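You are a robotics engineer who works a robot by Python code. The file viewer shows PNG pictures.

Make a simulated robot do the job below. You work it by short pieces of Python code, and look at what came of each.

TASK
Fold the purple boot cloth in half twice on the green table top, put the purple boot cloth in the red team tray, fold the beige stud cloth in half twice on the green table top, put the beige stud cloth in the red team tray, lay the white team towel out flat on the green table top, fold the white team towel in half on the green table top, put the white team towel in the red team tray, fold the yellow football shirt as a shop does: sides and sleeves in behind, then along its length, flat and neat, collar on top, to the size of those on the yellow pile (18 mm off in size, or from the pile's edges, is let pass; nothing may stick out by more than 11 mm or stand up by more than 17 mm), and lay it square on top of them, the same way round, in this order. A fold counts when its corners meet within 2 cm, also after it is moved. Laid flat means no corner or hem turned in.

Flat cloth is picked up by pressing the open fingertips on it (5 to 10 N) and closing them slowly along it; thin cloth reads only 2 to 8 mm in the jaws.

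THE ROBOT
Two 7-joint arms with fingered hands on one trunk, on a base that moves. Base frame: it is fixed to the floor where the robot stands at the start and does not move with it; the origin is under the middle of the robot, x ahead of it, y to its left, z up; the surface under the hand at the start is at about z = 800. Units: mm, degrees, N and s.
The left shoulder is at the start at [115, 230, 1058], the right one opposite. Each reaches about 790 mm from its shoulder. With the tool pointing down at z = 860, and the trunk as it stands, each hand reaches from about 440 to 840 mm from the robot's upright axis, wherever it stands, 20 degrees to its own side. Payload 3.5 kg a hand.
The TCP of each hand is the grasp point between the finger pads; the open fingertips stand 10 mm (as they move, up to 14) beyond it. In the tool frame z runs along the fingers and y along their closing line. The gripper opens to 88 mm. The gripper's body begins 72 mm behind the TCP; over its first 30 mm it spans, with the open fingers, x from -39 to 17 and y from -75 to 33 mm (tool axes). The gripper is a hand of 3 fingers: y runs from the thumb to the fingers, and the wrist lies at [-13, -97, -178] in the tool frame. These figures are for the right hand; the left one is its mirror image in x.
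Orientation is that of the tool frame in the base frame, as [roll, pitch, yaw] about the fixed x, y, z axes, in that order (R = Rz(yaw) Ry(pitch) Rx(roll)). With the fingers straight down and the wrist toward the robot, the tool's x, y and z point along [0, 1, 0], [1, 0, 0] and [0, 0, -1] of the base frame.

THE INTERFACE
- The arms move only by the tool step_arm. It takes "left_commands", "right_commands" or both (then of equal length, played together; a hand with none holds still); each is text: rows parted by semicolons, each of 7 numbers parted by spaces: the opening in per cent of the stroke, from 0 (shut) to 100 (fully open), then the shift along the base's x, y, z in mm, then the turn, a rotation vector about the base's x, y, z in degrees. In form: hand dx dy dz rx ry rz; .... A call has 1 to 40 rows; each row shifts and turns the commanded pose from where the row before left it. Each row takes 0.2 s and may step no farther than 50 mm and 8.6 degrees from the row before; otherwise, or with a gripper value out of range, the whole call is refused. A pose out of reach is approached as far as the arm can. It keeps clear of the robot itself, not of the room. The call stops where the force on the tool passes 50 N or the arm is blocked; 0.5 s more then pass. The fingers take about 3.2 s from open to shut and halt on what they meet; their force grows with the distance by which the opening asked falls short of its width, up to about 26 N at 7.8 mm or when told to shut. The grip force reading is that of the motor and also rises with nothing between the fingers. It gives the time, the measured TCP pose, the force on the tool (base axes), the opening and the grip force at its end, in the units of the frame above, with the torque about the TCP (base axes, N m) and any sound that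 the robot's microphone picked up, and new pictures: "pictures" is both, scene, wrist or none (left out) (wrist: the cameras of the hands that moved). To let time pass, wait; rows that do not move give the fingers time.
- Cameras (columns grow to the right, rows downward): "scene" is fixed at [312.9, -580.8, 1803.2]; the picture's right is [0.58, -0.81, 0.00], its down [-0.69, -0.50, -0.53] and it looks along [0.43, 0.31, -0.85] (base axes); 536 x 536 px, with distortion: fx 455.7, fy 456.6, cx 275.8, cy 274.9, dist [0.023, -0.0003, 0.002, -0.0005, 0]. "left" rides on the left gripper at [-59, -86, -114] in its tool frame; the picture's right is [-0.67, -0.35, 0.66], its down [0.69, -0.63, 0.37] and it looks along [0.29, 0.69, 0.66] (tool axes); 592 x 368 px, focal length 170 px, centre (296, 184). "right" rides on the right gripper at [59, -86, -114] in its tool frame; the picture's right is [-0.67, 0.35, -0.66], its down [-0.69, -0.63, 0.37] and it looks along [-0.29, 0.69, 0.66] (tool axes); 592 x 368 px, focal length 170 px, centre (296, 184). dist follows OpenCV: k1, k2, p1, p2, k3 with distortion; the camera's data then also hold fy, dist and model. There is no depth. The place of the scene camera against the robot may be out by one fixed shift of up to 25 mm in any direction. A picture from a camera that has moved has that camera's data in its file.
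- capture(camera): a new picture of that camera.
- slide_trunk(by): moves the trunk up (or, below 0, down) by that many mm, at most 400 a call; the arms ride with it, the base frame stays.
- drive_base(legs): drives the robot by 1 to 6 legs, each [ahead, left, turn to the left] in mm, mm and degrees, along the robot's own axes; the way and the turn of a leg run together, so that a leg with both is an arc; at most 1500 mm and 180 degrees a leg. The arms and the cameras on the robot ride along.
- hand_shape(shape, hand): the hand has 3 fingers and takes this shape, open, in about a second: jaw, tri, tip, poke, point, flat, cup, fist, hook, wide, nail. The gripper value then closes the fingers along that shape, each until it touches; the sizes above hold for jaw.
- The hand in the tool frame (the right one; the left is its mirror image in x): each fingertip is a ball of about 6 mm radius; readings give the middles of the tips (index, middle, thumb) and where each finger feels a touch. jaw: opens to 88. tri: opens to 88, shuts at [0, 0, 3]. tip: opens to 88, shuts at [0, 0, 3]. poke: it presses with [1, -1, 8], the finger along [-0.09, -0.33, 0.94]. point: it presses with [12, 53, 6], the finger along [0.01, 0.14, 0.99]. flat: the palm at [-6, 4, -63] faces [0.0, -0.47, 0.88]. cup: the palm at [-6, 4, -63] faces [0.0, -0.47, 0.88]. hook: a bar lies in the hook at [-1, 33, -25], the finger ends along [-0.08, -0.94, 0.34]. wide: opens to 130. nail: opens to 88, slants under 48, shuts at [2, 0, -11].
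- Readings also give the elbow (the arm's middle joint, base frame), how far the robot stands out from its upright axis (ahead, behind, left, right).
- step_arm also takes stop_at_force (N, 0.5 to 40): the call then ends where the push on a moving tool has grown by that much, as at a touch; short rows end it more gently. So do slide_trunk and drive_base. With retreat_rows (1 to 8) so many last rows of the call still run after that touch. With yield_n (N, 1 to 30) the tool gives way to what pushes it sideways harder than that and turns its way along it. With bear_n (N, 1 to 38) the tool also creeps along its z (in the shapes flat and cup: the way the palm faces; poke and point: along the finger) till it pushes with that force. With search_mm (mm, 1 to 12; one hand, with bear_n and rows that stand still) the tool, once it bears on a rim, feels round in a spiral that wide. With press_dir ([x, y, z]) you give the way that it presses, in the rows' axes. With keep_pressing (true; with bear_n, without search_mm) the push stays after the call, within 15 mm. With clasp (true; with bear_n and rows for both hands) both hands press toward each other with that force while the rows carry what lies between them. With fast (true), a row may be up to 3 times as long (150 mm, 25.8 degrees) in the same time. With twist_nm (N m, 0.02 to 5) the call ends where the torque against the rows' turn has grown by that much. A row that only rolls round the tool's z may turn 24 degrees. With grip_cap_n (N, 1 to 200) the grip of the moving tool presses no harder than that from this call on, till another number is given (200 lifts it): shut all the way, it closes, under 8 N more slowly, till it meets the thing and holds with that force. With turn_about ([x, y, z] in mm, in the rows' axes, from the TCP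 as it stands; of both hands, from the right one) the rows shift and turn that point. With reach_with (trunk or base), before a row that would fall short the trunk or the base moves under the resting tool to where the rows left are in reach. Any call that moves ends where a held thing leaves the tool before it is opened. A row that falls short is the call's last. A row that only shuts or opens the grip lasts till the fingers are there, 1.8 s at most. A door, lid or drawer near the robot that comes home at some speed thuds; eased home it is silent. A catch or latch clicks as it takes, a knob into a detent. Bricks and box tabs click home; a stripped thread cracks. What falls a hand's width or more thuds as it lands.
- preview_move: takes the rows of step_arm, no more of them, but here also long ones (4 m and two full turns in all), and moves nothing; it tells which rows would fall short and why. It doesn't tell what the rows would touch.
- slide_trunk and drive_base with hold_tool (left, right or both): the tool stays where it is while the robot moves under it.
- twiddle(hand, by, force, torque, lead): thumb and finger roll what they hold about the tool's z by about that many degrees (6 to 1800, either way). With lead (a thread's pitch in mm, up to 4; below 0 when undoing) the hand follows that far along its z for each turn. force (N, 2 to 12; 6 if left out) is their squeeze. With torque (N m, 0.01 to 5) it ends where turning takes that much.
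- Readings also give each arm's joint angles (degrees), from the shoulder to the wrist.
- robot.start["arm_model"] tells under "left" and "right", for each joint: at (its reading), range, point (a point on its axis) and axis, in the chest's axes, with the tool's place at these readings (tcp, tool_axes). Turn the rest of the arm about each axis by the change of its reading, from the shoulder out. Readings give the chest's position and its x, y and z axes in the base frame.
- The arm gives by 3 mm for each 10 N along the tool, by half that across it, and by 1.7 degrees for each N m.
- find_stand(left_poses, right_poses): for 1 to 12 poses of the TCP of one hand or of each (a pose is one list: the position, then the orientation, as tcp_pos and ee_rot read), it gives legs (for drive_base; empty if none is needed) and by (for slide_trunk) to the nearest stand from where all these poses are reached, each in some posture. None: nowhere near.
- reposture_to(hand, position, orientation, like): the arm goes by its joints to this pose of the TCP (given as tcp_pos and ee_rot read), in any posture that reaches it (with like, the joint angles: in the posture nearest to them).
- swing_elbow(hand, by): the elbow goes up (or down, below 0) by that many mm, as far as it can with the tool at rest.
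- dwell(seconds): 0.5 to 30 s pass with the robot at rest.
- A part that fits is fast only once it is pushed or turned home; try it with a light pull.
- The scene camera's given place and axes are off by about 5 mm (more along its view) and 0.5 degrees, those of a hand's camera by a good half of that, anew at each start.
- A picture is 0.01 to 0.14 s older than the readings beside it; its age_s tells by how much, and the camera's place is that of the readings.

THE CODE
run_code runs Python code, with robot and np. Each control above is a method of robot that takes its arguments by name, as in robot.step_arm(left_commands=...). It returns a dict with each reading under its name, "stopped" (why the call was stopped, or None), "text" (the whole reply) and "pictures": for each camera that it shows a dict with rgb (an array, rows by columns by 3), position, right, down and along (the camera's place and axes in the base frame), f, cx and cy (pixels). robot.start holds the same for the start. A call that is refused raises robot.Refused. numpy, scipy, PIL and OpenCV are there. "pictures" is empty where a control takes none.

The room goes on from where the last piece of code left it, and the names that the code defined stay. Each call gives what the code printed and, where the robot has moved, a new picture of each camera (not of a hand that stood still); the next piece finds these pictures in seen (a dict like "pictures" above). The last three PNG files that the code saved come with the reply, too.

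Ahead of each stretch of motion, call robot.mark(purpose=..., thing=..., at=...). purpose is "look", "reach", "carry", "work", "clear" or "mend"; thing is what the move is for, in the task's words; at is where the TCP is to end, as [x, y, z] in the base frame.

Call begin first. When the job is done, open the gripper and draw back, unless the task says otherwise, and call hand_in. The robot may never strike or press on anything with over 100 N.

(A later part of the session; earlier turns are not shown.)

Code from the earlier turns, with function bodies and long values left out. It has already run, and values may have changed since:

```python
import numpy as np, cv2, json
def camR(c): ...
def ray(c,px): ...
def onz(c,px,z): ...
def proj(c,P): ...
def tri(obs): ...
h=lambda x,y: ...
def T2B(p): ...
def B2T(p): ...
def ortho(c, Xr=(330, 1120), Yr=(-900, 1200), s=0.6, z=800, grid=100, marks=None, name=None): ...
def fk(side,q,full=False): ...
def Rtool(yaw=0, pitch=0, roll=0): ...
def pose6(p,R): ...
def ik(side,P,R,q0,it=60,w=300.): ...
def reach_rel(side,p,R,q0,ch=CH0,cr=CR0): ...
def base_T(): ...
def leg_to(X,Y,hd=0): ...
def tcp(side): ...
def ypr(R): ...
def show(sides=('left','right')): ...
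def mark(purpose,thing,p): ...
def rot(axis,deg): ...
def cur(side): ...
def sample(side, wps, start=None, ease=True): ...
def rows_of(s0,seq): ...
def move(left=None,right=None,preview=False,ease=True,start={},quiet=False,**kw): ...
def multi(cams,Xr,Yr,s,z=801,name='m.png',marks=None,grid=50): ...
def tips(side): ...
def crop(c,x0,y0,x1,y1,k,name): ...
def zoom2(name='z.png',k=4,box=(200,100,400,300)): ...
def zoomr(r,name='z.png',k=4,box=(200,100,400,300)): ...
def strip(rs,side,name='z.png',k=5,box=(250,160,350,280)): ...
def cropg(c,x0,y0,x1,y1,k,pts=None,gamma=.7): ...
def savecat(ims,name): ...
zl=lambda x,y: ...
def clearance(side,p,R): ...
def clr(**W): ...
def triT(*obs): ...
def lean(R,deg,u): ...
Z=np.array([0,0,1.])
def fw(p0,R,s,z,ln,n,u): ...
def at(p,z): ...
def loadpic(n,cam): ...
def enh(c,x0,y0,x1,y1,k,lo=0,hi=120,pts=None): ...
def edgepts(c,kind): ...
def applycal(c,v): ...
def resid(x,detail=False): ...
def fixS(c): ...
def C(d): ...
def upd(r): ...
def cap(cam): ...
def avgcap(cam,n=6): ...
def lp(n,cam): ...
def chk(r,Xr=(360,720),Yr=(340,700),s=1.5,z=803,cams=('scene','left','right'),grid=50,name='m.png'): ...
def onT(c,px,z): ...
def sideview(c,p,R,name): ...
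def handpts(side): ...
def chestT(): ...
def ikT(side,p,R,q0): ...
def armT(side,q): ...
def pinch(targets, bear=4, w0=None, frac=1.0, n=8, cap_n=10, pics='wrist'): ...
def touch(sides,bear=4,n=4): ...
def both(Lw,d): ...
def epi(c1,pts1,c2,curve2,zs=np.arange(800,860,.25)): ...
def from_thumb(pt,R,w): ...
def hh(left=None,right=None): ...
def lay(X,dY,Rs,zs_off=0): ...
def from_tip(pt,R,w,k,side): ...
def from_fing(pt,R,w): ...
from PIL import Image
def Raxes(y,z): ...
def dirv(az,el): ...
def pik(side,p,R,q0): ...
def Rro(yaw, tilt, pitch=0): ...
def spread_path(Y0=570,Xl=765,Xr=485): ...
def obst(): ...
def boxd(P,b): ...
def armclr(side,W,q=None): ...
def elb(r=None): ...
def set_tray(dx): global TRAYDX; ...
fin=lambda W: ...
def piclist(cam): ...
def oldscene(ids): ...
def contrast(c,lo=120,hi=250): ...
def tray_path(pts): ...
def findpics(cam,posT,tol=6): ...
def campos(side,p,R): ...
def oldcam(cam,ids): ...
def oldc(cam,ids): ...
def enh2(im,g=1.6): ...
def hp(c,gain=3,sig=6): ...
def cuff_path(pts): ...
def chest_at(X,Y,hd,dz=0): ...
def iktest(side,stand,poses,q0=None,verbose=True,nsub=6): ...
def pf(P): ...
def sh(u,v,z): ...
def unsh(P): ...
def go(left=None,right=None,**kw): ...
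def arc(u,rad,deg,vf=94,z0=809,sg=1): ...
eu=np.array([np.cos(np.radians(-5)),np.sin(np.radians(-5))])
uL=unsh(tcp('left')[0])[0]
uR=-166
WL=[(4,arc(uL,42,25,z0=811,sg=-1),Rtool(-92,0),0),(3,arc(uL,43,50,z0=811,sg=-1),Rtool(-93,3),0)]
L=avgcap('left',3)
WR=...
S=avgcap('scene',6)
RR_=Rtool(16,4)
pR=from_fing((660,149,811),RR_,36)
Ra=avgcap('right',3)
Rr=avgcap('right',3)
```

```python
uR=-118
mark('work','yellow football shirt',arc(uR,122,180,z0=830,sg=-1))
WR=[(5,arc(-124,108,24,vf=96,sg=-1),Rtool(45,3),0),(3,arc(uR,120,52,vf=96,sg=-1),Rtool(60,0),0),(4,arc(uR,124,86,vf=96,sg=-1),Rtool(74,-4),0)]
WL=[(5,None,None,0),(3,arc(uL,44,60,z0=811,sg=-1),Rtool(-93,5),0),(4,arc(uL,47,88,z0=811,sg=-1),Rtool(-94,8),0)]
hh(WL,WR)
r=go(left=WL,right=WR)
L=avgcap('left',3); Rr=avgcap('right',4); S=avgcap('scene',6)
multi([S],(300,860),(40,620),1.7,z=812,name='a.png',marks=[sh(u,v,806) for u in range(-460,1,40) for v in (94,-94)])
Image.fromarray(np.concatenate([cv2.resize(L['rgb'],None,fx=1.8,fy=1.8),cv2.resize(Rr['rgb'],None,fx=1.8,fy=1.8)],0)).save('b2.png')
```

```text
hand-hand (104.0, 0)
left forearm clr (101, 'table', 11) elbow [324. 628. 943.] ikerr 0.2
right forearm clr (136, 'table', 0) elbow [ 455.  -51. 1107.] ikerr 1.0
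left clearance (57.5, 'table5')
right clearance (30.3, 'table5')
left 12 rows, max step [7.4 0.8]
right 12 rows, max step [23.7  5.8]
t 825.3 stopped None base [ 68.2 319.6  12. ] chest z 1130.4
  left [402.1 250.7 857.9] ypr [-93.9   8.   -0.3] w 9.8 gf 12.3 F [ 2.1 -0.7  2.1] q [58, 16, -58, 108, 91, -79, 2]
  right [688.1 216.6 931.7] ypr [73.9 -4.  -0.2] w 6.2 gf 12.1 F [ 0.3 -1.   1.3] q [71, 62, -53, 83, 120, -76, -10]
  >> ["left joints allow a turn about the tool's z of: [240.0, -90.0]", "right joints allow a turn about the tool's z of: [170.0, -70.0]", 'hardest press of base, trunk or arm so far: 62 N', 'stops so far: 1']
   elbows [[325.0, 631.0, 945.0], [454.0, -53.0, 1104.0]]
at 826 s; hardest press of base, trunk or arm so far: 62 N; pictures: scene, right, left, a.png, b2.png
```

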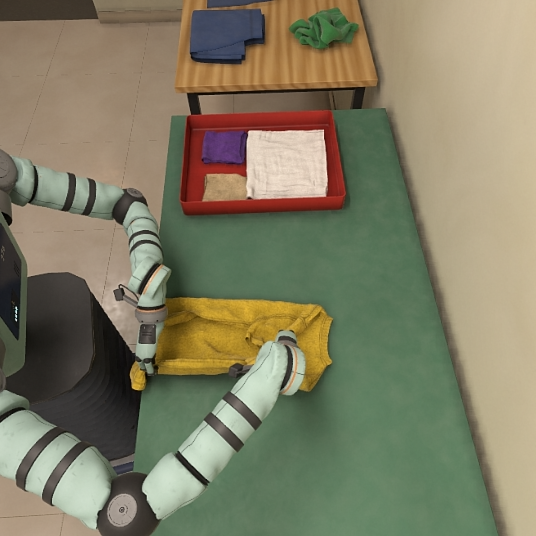

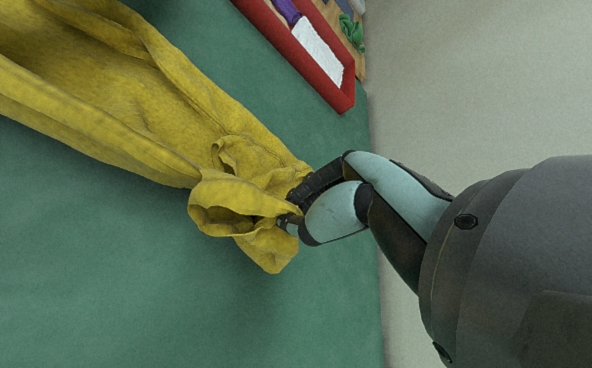

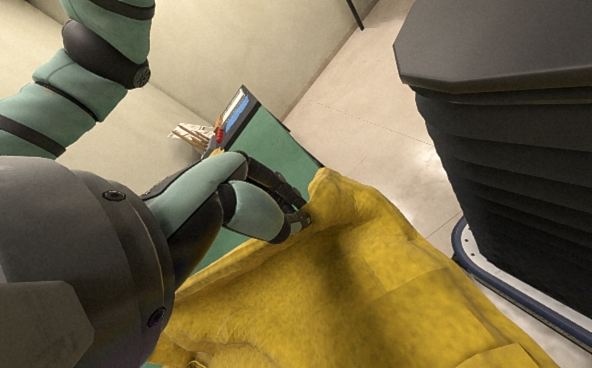

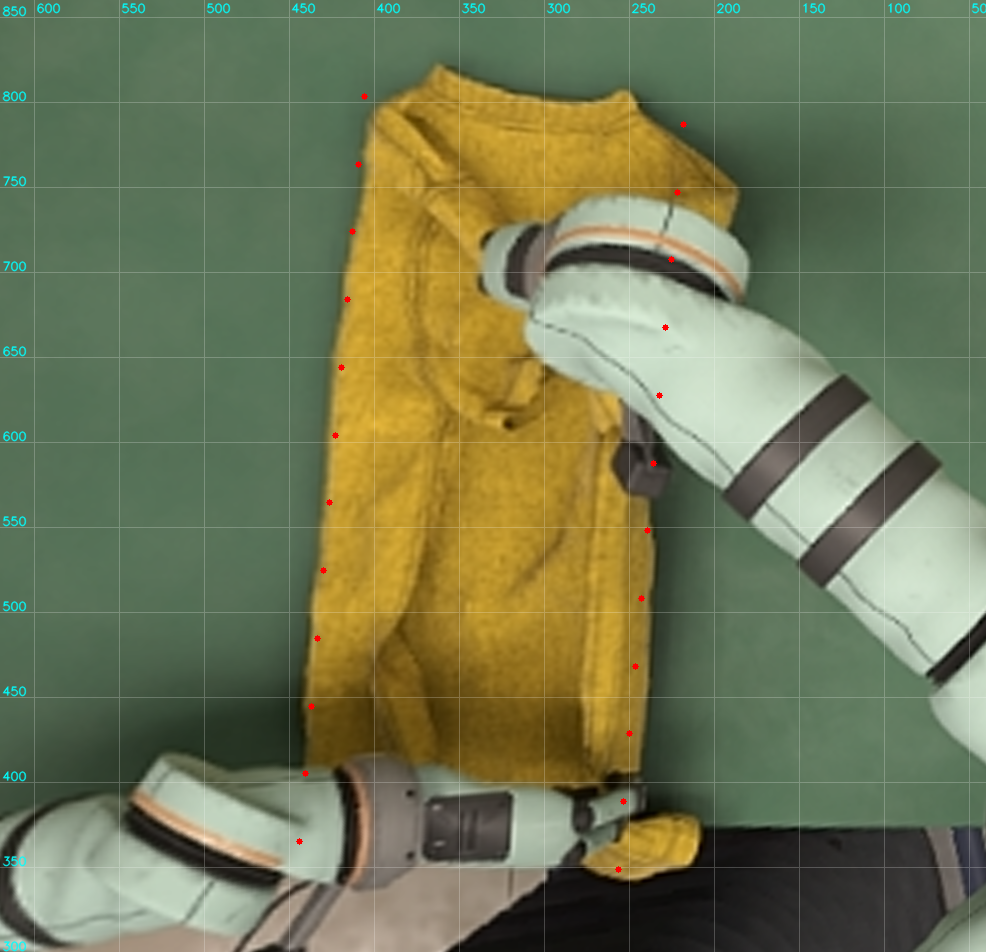

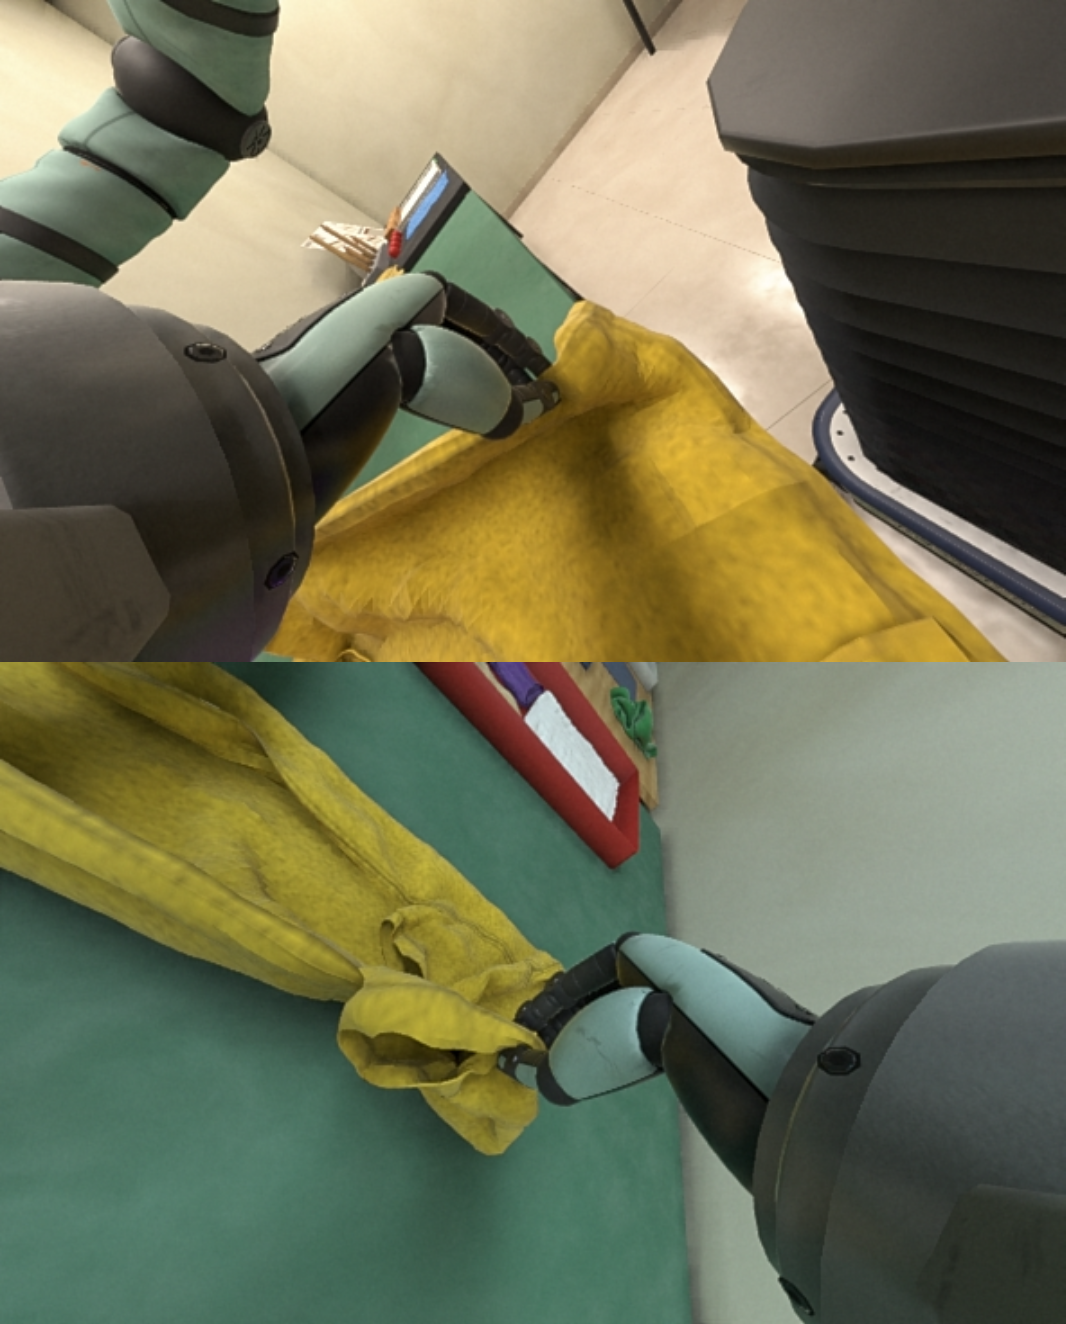

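```python
WR=[(3,arc(-120,127,115,vf=96,sg=-1),Rtool(84,-8),0),(3,arc(-120,128,145,vf=96,sg=-1),Rtool(93,-13),0)]
WL=[(3,arc(uL,52,115,z0=811,sg=-1),Rtool(-104,12),0),(3,arc(uL,56,140,z0=811,sg=-1),Rtool(-114,16),0)]
hh(WL,WR)
r=go(left=WL,right=WR)
L=avgcap('left',3); Rr=avgcap('right',4); S=avgcap('scene',6)
multi([S],(300,860),(40,620),1.7,z=812,name='a.png',marks=[sh(u,v,806) for u in range(-460,1,40) for v in (94,-94)])
Image.fromarray(np.concatenate([cv2.resize(L['rgb'],None,fx=1.8,fy=1.8),cv2.resize(Rr['rgb'],None,fx=1.8,fy=1.8)],0)).save('b2.png')
```

```text
hand-hand (153.3, 5)
left forearm clr (101, 'table', 0) elbow [314. 653. 940.] ikerr 0.0
right forearm clr (228, 'table', 5) elbow [ 495.   86. 1084.] ikerr 1.0
left clearance (64.7, 'table4')
right clearance (88.1, 'table5')
left 6 rows, max step [10.   3.6]
right 6 rows, max step [28.   3.6]
t 827.7 stopped None base [ 68.2 319.6  12. ] chest z 1130.4
  left [404.1 295.  846.9] ypr [-1.141e+02  1.590e+01  1.000e-01] w 7.4 gf 12.1 F [ 1.4 -0.2  1.7] q [56, 21, -53, 99, 118, -85, -30]
  right [696.6 329.4 882.4] ypr [ 93.1 -13.2   0.1] w 6.2 gf 11.7 F [ 0.2 -0.8  2.2] q [81, 36, -60, 58, 120, -88, -22]
  >> ["left joints allow a turn about the tool's z of: [210.0, -130.0]", "right joints allow a turn about the tool's z of: [160.0, -20.0]", 'hardest press of base, trunk or arm so far: 62 N', 'stops so far: 1']
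   elbows [[313.0, 654.0, 941.0], [495.0, 84.0, 1084.0]]
at 828 s; hardest press of base, trunk or arm so far: 62 N; pictures: scene, right, left, a.png, b2.png
```

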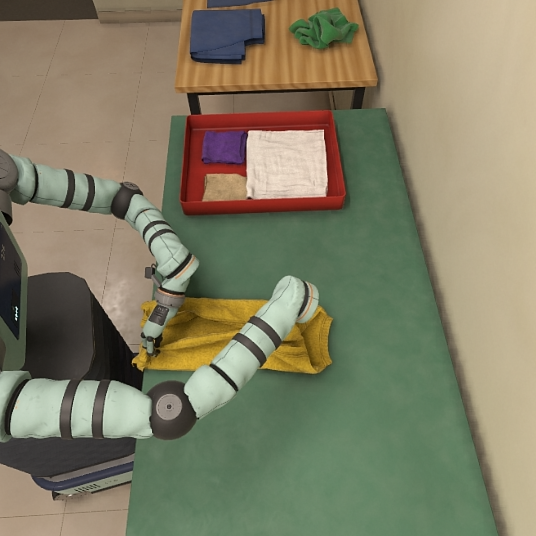

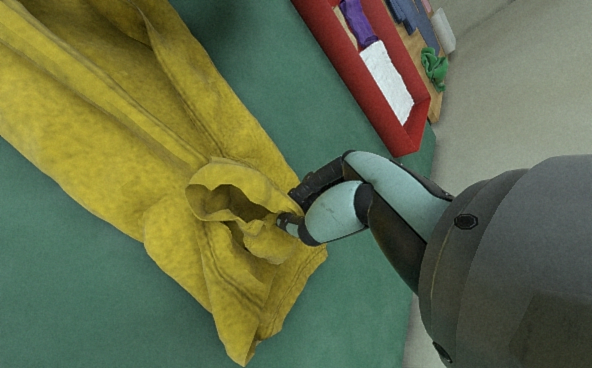

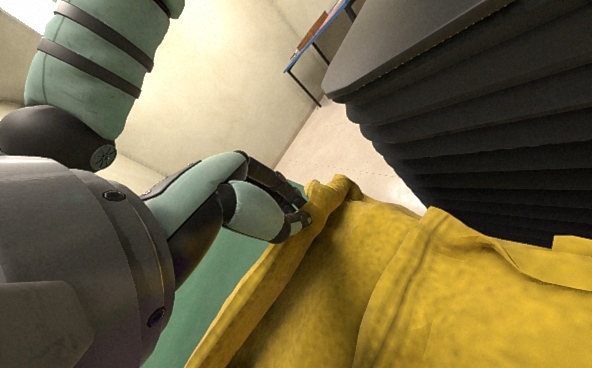

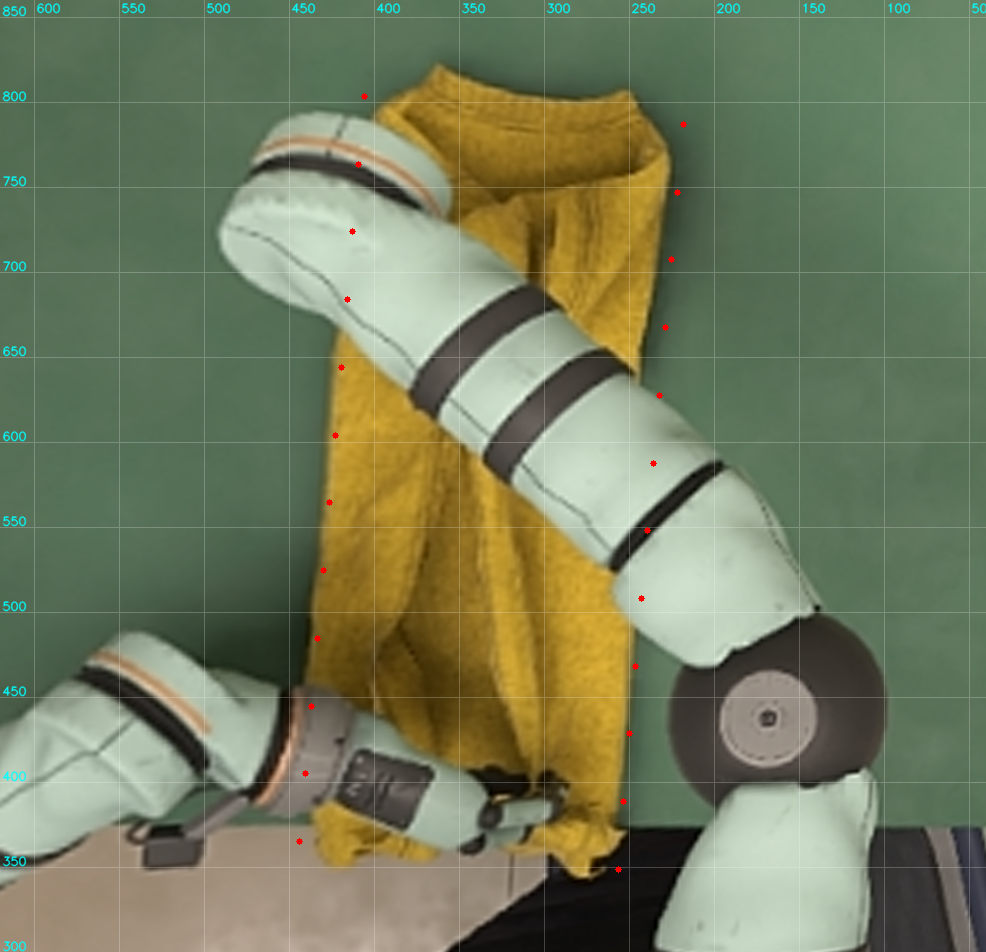

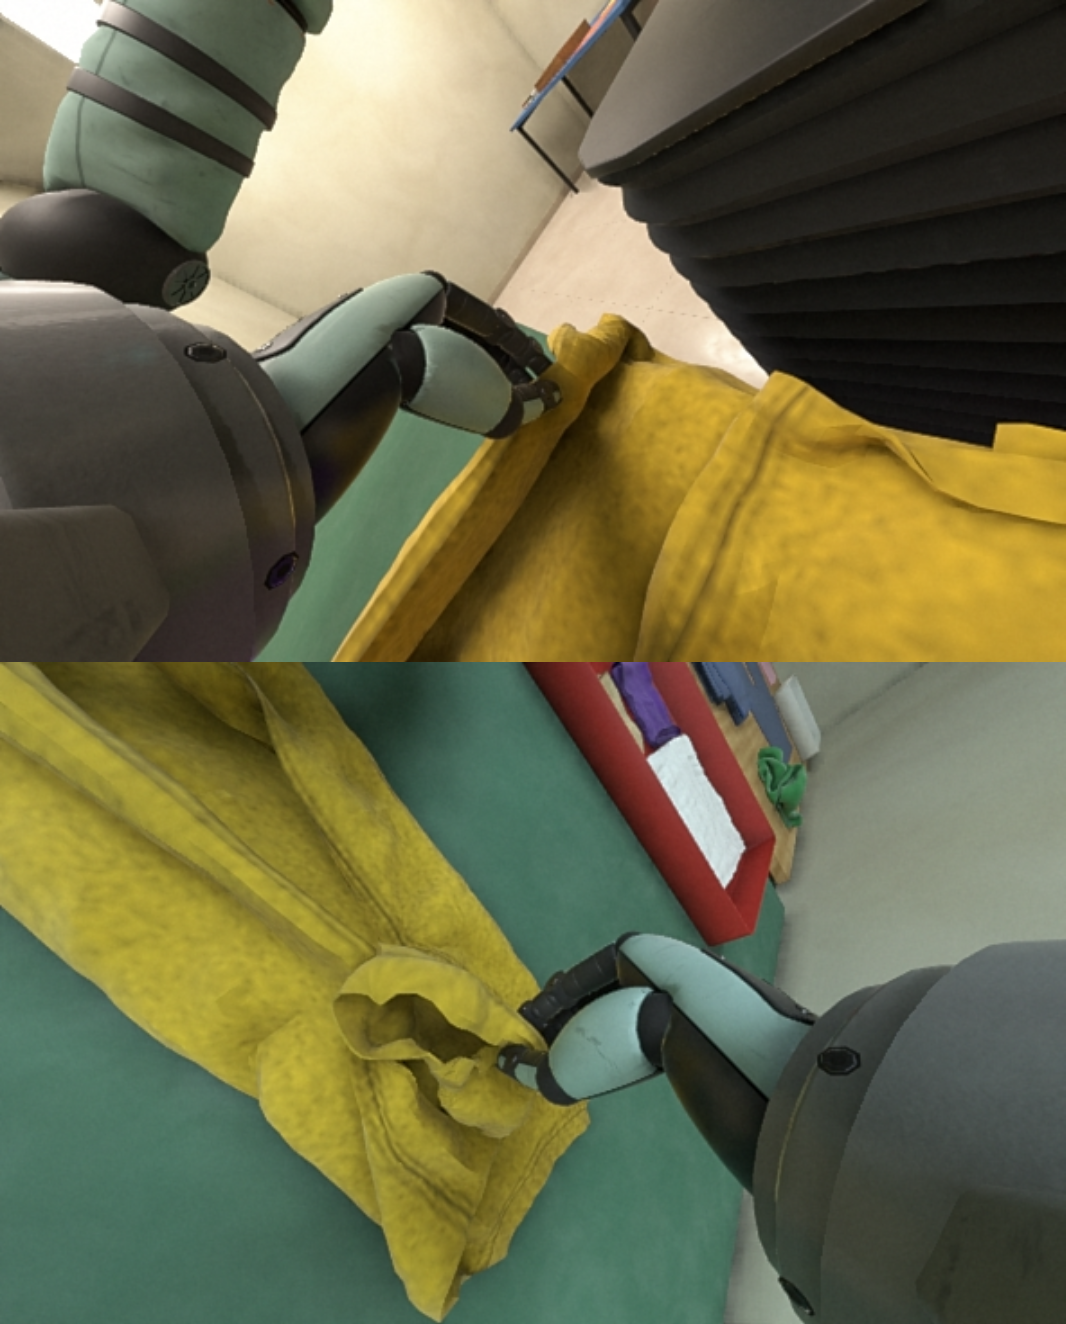

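```python
WR=[(5,sh(-121,12,834),Rtool(100,-17),0)]
WL=[(5,sh(uL,-44,826),Rtool(-114,22),0)]
hh(WL,WR)
r=go(left=WL,right=WR)
L=avgcap('left',3); Rr=avgcap('right',4); S=avgcap('scene',6)
multi([S,Rr],(300,860),(150,500),2,z=812,name='a.png',marks=[sh(u,v,806) for u in range(-460,1,40) for v in (94,-94)])
Image.fromarray(np.concatenate([cv2.resize(L['rgb'],None,fx=1.8,fy=1.8),cv2.resize(Rr['rgb'],None,fx=1.8,fy=1.8)],0)).save('b2.png')
```

```text
hand-hand (156.0, 0)
left forearm clr (83, 'table', 4) elbow [294. 656. 920.] ikerr 0.2
right forearm clr (183, 'table', 4) elbow [ 491.  117. 1063.] ikerr 0.5
left clearance (39.2, 'table4')
right clearance (36.9, 'table5')
left 5 rows, max step [6.5 1.2]
right 5 rows, max step [14.4  1.6]
t 830.3 stopped None base [ 68.2 319.6  12. ] chest z 1130.4
  left [405.7 301.4 826.2] ypr [-114.    22.    -0.2] w 7.4 gf 11.9 F [ 1.1 -0.7 -0.3] q [51, 20, -51, 95, 121, -85, -39]
  right [695.5 332.5 833.3] ypr [ 99.8 -16.8  -0.3] w 6.2 gf 11.9 F [ 0.3 -0.4  3. ] q [79, 30, -60, 50, 116, -88, -32]
  >> ["left joints allow a turn about the tool's z of: [200.0, -130.0]", "right joints allow a turn about the tool's z of: [160.0, -10.0]", 'hardest press of base, trunk or arm so far: 62 N', 'stops so far: 1']
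   elbows [[294.0, 656.0, 922.0], [490.0, 110.0, 1063.0]]
at 830 s; hardest press of base, trunk or arm so far: 62 N; pictures: scene, right, left, a.png, b2.png
```

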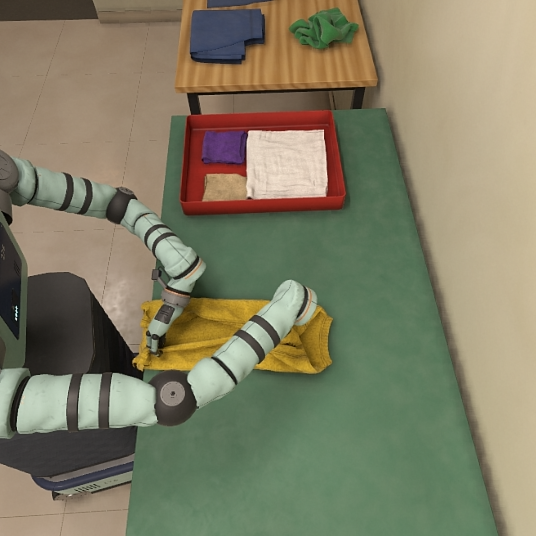

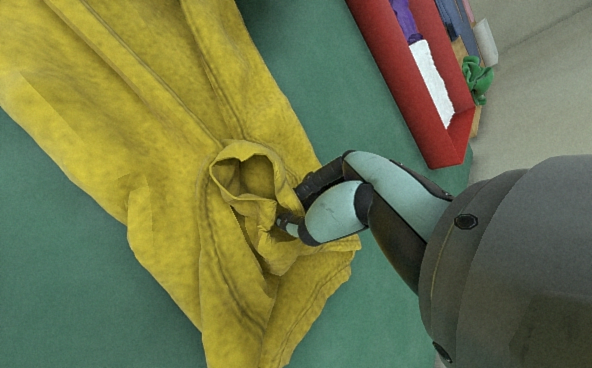

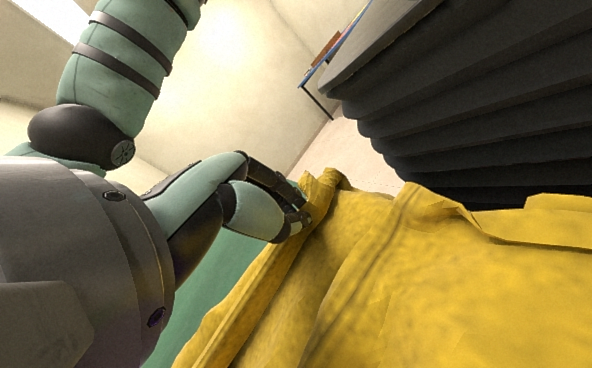

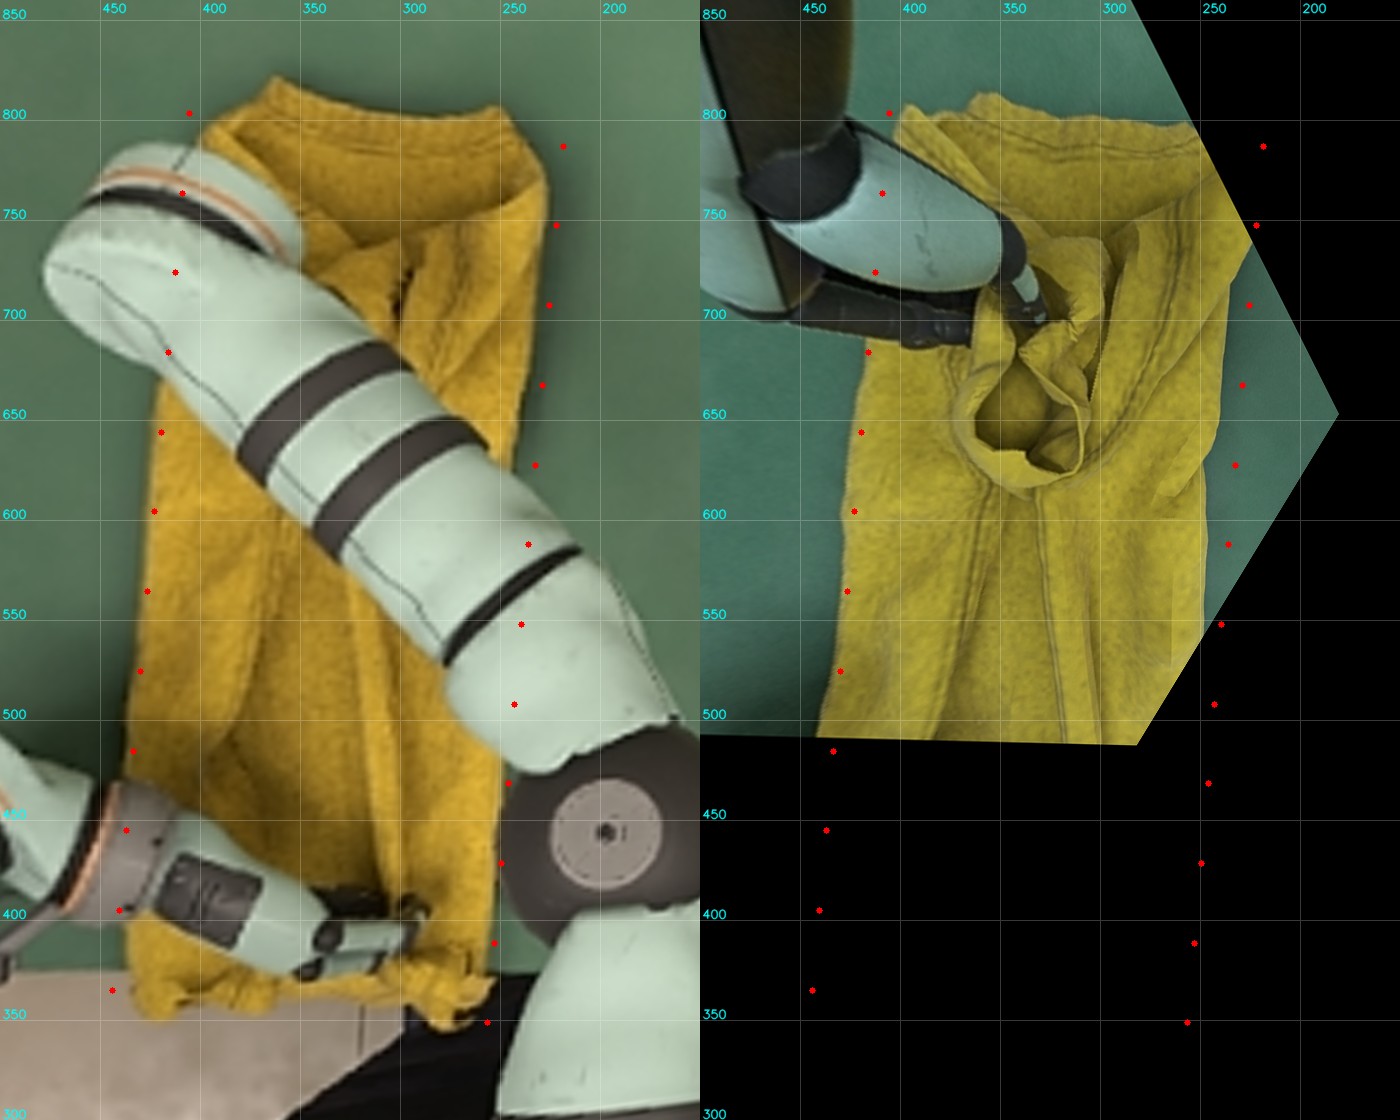

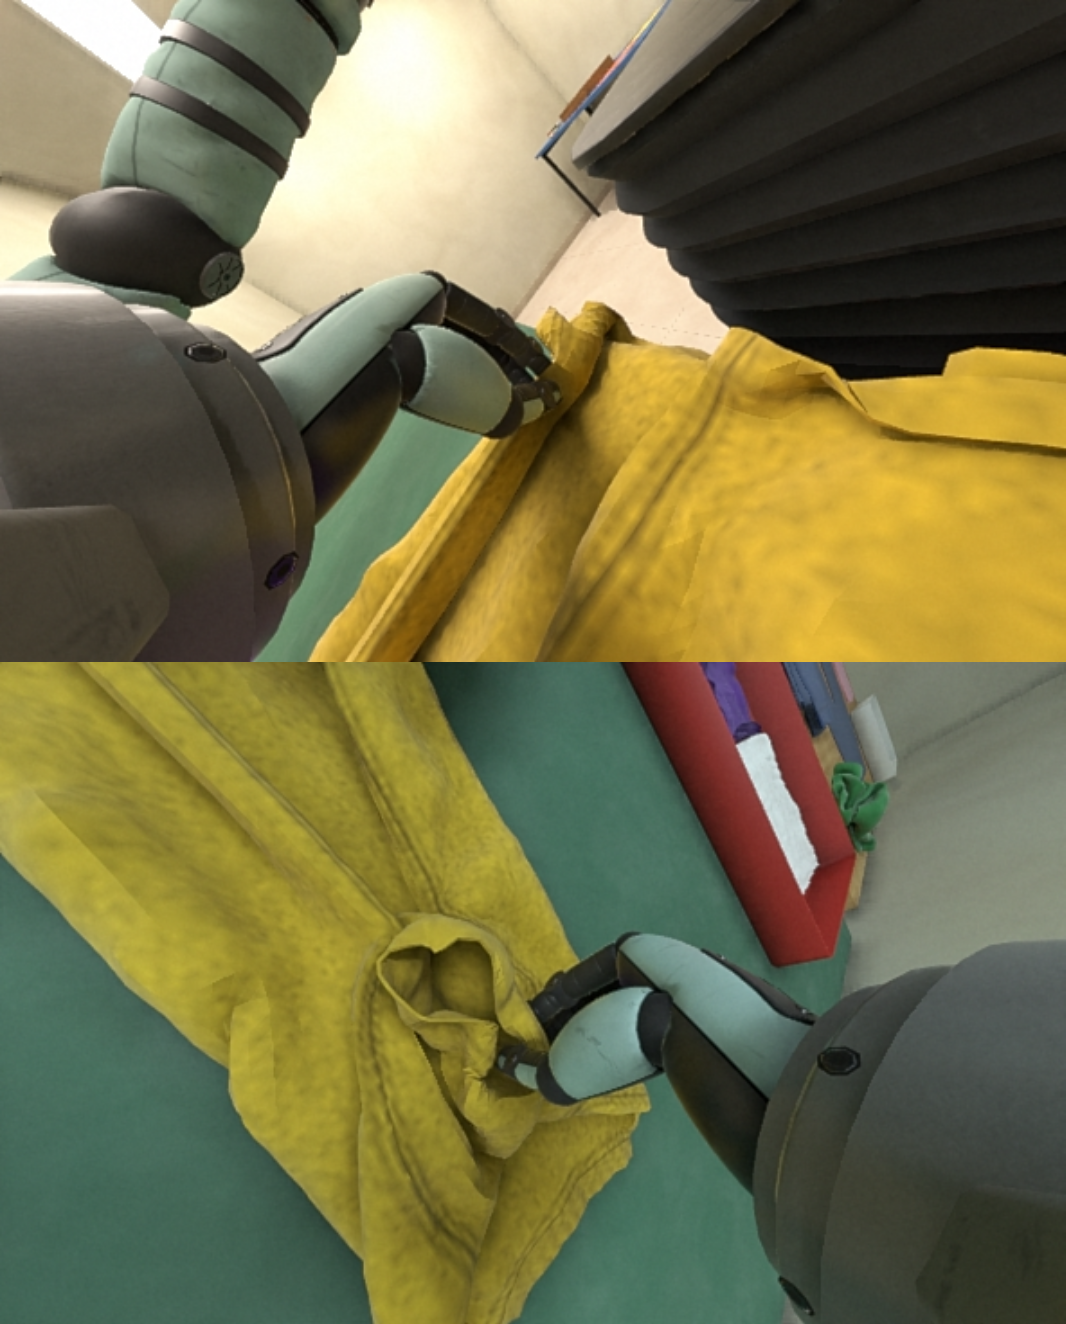

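```python
r=move(right=[(4,sh(-124,33,835),Rtool(104,-14),0)],left=[(4,sh(uL-3,-41,825),Rtool(-110,22),0)],quiet=True)
mark('clear','yellow football shirt',(660,420,890))
tl,tr=tips('left'),tips('right'); fL=tl[:2].mean(0); thR=tr[2]; print(fL,thR)
dR=np.array([-.44,.9,0]); dL=np.array([-.2,.98,0])
R1R,R2R=Rtool(107,-4),Rtool(108,12); R1L,R2L=Rtool(-106,14),Rtool(-100,0)
WR=[(4,from_thumb(at(thR,831)+3*dR,R1R,24),R1R,(0,24)),(5,from_thumb(at(thR,827)+38*dR,R2R,30),R2R,(24,30)),(4,from_thumb(at(thR,880)+45*dR,R2R,30),Rtool(100,10),30)]
WL=[(4,from_fing(at(fL,825)+3*dL,R1L,24),R1L,(0,24)),(5,from_fing(at(fL,822)+40*dL,R2L,26),R2L,(24,26)),(4,from_fing(at(fL,875)+45*dL,R2L,26),Rtool(-90,0),26)]
hh(WL,WR)
r=go(left=WL,right=WR)
L=avgcap('left',4); Rr=avgcap('right',4); S=avgcap('scene',6)
multi([S,Rr,L],(300,860),(150,500),1.8,z=812,name='a.png',marks=[sh(u,v,806) for u in range(-460,1,40) for v in (94,-94)])
Image.fromarray(np.concatenate([cv2.resize(L['rgb'],None,fx=1.8,fy=1.8),cv2.resize(Rr['rgb'],None,fx=1.8,fy=1.8)],0)).save('b2.png')
```

```text
>> ["left joints allow a turn about the tool's z of: [210.0, -120.0]", "right joints allow a turn about the tool's z of: [160.0, -10.0]", 'hardest press of base, trunk or arm so far: 62 N', 'stops so far: 1']
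[401.99024206 294.89400566 825.1261477 ] [694.03209123 346.64023529 835.31137756]
hand-hand (174.9, 0)
left forearm clr (83, 'table', 0) elbow [315. 717. 984.] ikerr 0.7
right forearm clr (139, 'table', 8) elbow [ 485.   97. 1042.] ikerr 1.0
left clearance (38.9, 'table4')
right clearance (41.4, 'table5')
left 13 rows, max step [18.2  3. ]
right 13 rows, max step [18.3  3.2]
t 835.4 stopped None base [ 68.2 319.6  12. ] chest z 1131.1
  left [395.7 358.1 879. ] ypr [-90.3  -0.3   0. ] w 25.4 gf 0.0 F [ 0.3  0.4 -0.9] q [60, 34, -55, 122, 99, -85, 10]
  right [667.9 406.4 887.4] ypr [100.    9.7  -0.2] w 30.0 gf 0.1 F [ 0.3 -0.4  0.8] q [74, 32, -50, 59, 127, -77, -39]
  >> ["left joints allow a turn about the tool's z of: [250.0, -100.0]", "right joints allow a turn about the tool's z of: [160.0, -20.0]", 'hardest press of base, trunk or arm so far: 62 N', 'stops so far: 1']
   elbows [[313.0, 715.0, 986.0], [486.0, 90.0, 1047.0]]
at 835 s; hardest press of base, trunk or arm so far: 62 N; pictures: scene, right, left, a.png, b2.png
```

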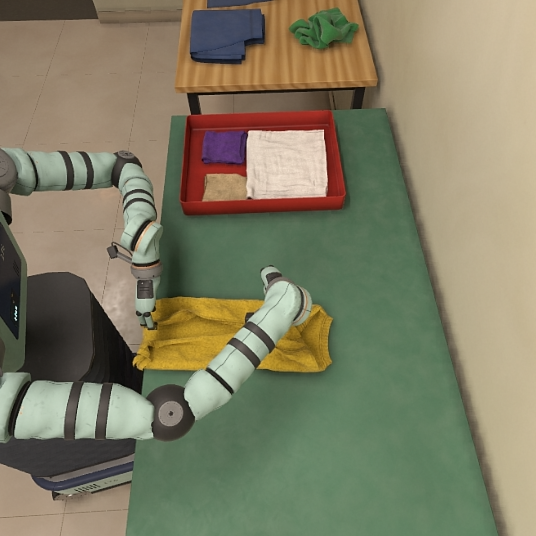

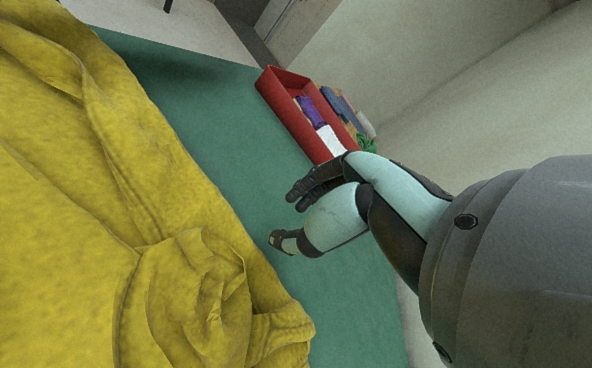

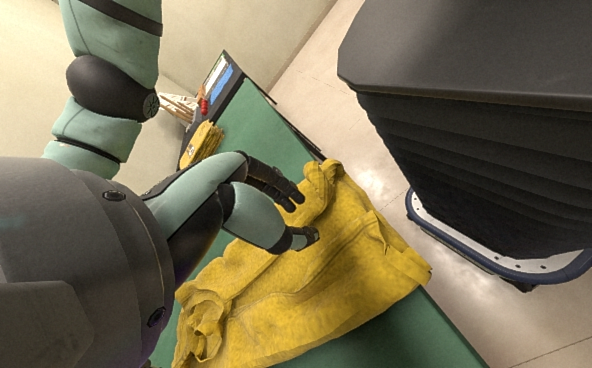

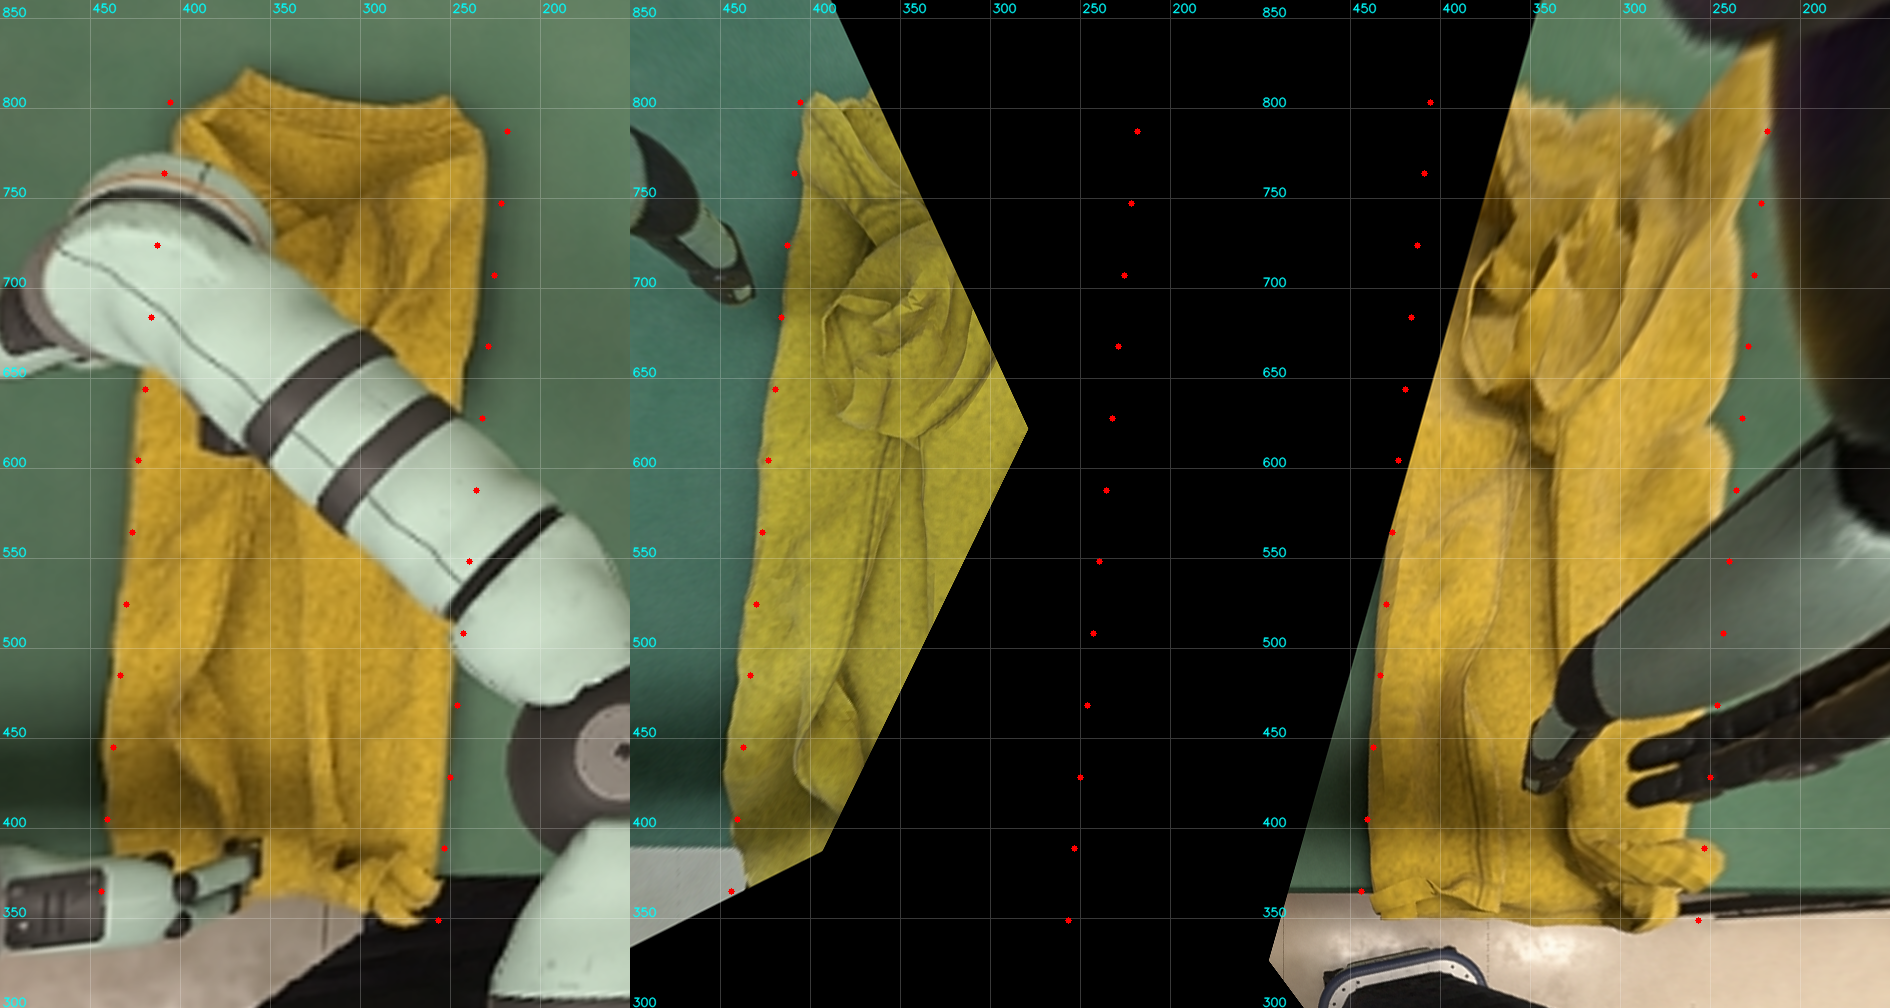

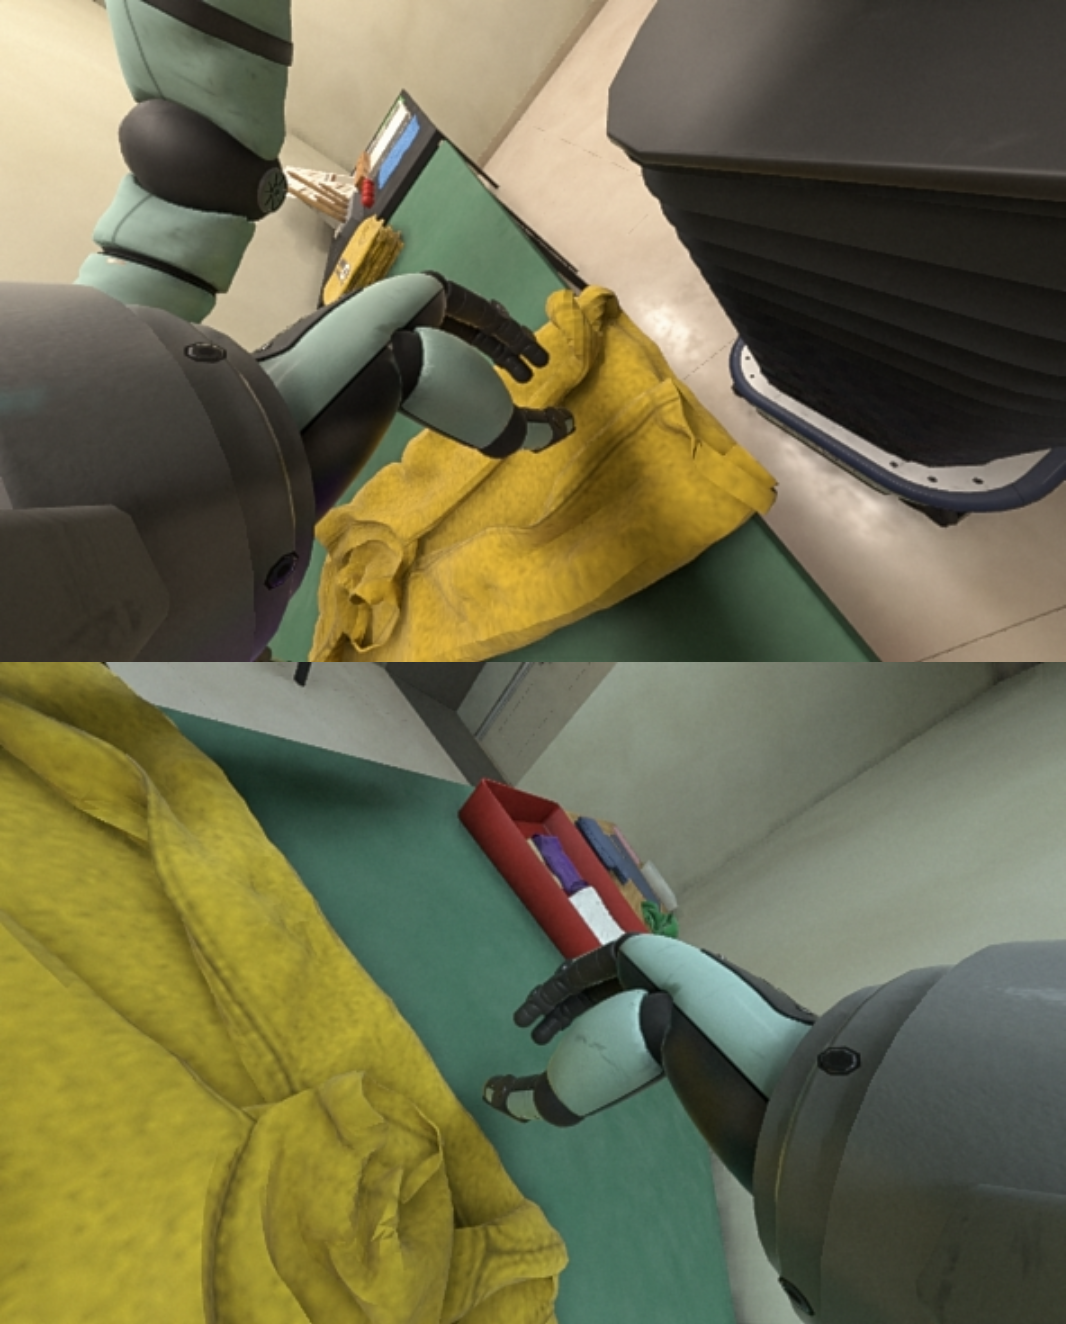

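```python
from scipy.ndimage import gaussian_filter, uniform_filter, median_filter
import matplotlib; matplotlib.use('Agg')
def gray_ortho(c,Xr,Yr,s,z):
    c2=dict(fixS(c)); H=int((Xr[1]-Xr[0])*s);W=int((Yr[1]-Yr[0])*s)
    X=Xr[1]-(np.arange(H)+.5)/s;Y=Yr[1]-(np.arange(W)+.5)/s
    XX,YY=np.meshgrid(X,Y,indexing='ij')
    uv=proj(c2,T2B(np.c_[XX.ravel(),YY.ravel(),np.full(XX.size,z)])).astype(np.float32).reshape(H,W,2)
    rgb=c['rgb'].astype(np.float32); g=np.log(rgb[...,0]+rgb[...,1]+10)
    yel=((rgb[...,0]+rgb[...,1])/2-rgb[...,2]>0.3*(rgb[...,0]+rgb[...,1])/2+8)&(rgb[...,0]>0.85*rgb[...,1])
    return cv2.remap(g,uv[...,0],uv[...,1],cv2.INTER_LINEAR),cv2.remap(yel.astype(np.float32),uv[...,0],uv[...,1],cv2.INTER_LINEAR,borderValue=0)>.99
def sweep(cams,Xr,Yr,zs,s=1.,sig=(1.5,5),win=7):
    sc=[]
    for z in zs:
        G=[]
        for c in cams:
            g,m=gray_ortho(c,Xr,Yr,s,z); mf=m.astype(np.float32)
            a=gaussian_filter(g*mf,sig[0])/np.maximum(gaussian_filter(mf,sig[0]),1e-3)-gaussian_filter(g*mf,sig[1])/np.maximum(gaussian_filter(mf,sig[1]),1e-3)
            G.append((a*mf,mf))
        num=0;den=0
        for i in range(len(G)):
            for j in range(i):
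                m=G[i][1]*G[j][1]
                n=gaussian_filter(G[i][0]*G[j][0]*m,win)/np.sqrt(gaussian_filter(G[i][0]**2*m,win)*gaussian_filter(G[j][0]**2*m,win)+1e-10)
                w=(gaussian_filter(m,win)>.55)*m
                num=num+n*w; den=den+w
        sc.append(np.where(den>0,num/np.maximum(den,1e-6)*np.minimum(1,.6+.2*den),-1))
    sc=np.array(sc); k=sc.argmax(0)
    return np.array(zs)[k],sc.max(0)
def hplot(Z,Q,Xr,Yr,name,vmin=802,vmax=850,q=.35,bg=None):
    import matplotlib.pyplot as plt
    fig,axs=plt.subplots(1,2 if bg is not None else 1,figsize=(14,10),squeeze=False)
    ex=[Yr[1],Yr[0],Xr[0],Xr[1]]
    im=axs[0,0].imshow(np.where(Q>q,Z,np.nan),extent=ex,cmap='turbo',vmin=vmin,vmax=vmax); plt.colorbar(im,ax=axs[0,0]); axs[0,0].grid(alpha=.3)
    if bg is not None: axs[0,1].imshow(bg,extent=ex)
    plt.tight_layout(); plt.savefig(name,dpi=90); plt.close()
L=avgcap('left',10); Rr=avgcap('right',10); S=avgcap('scene',12)
Xr,Yr=(330,840),(200,470)
Z,Q=sweep([L,Rr,S],Xr,Yr,np.arange(800,856,1.5))
hplot(Z,Q,Xr,Yr,'a.png',bg=ortho(Rr,Xr,Yr,2,820,0))
```

```text
Traceback (most recent call last):
  File "code330", line 3, in <module>
    import matplotlib; matplotlib.use('Agg')
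    ^^^^^^^^^^^^^^^^^
ModuleNotFoundError: No module named 'matplotlib'
at 835 s; hardest press of base, trunk or arm so far: 62 N; pictures: none, as the robot has not moved
```

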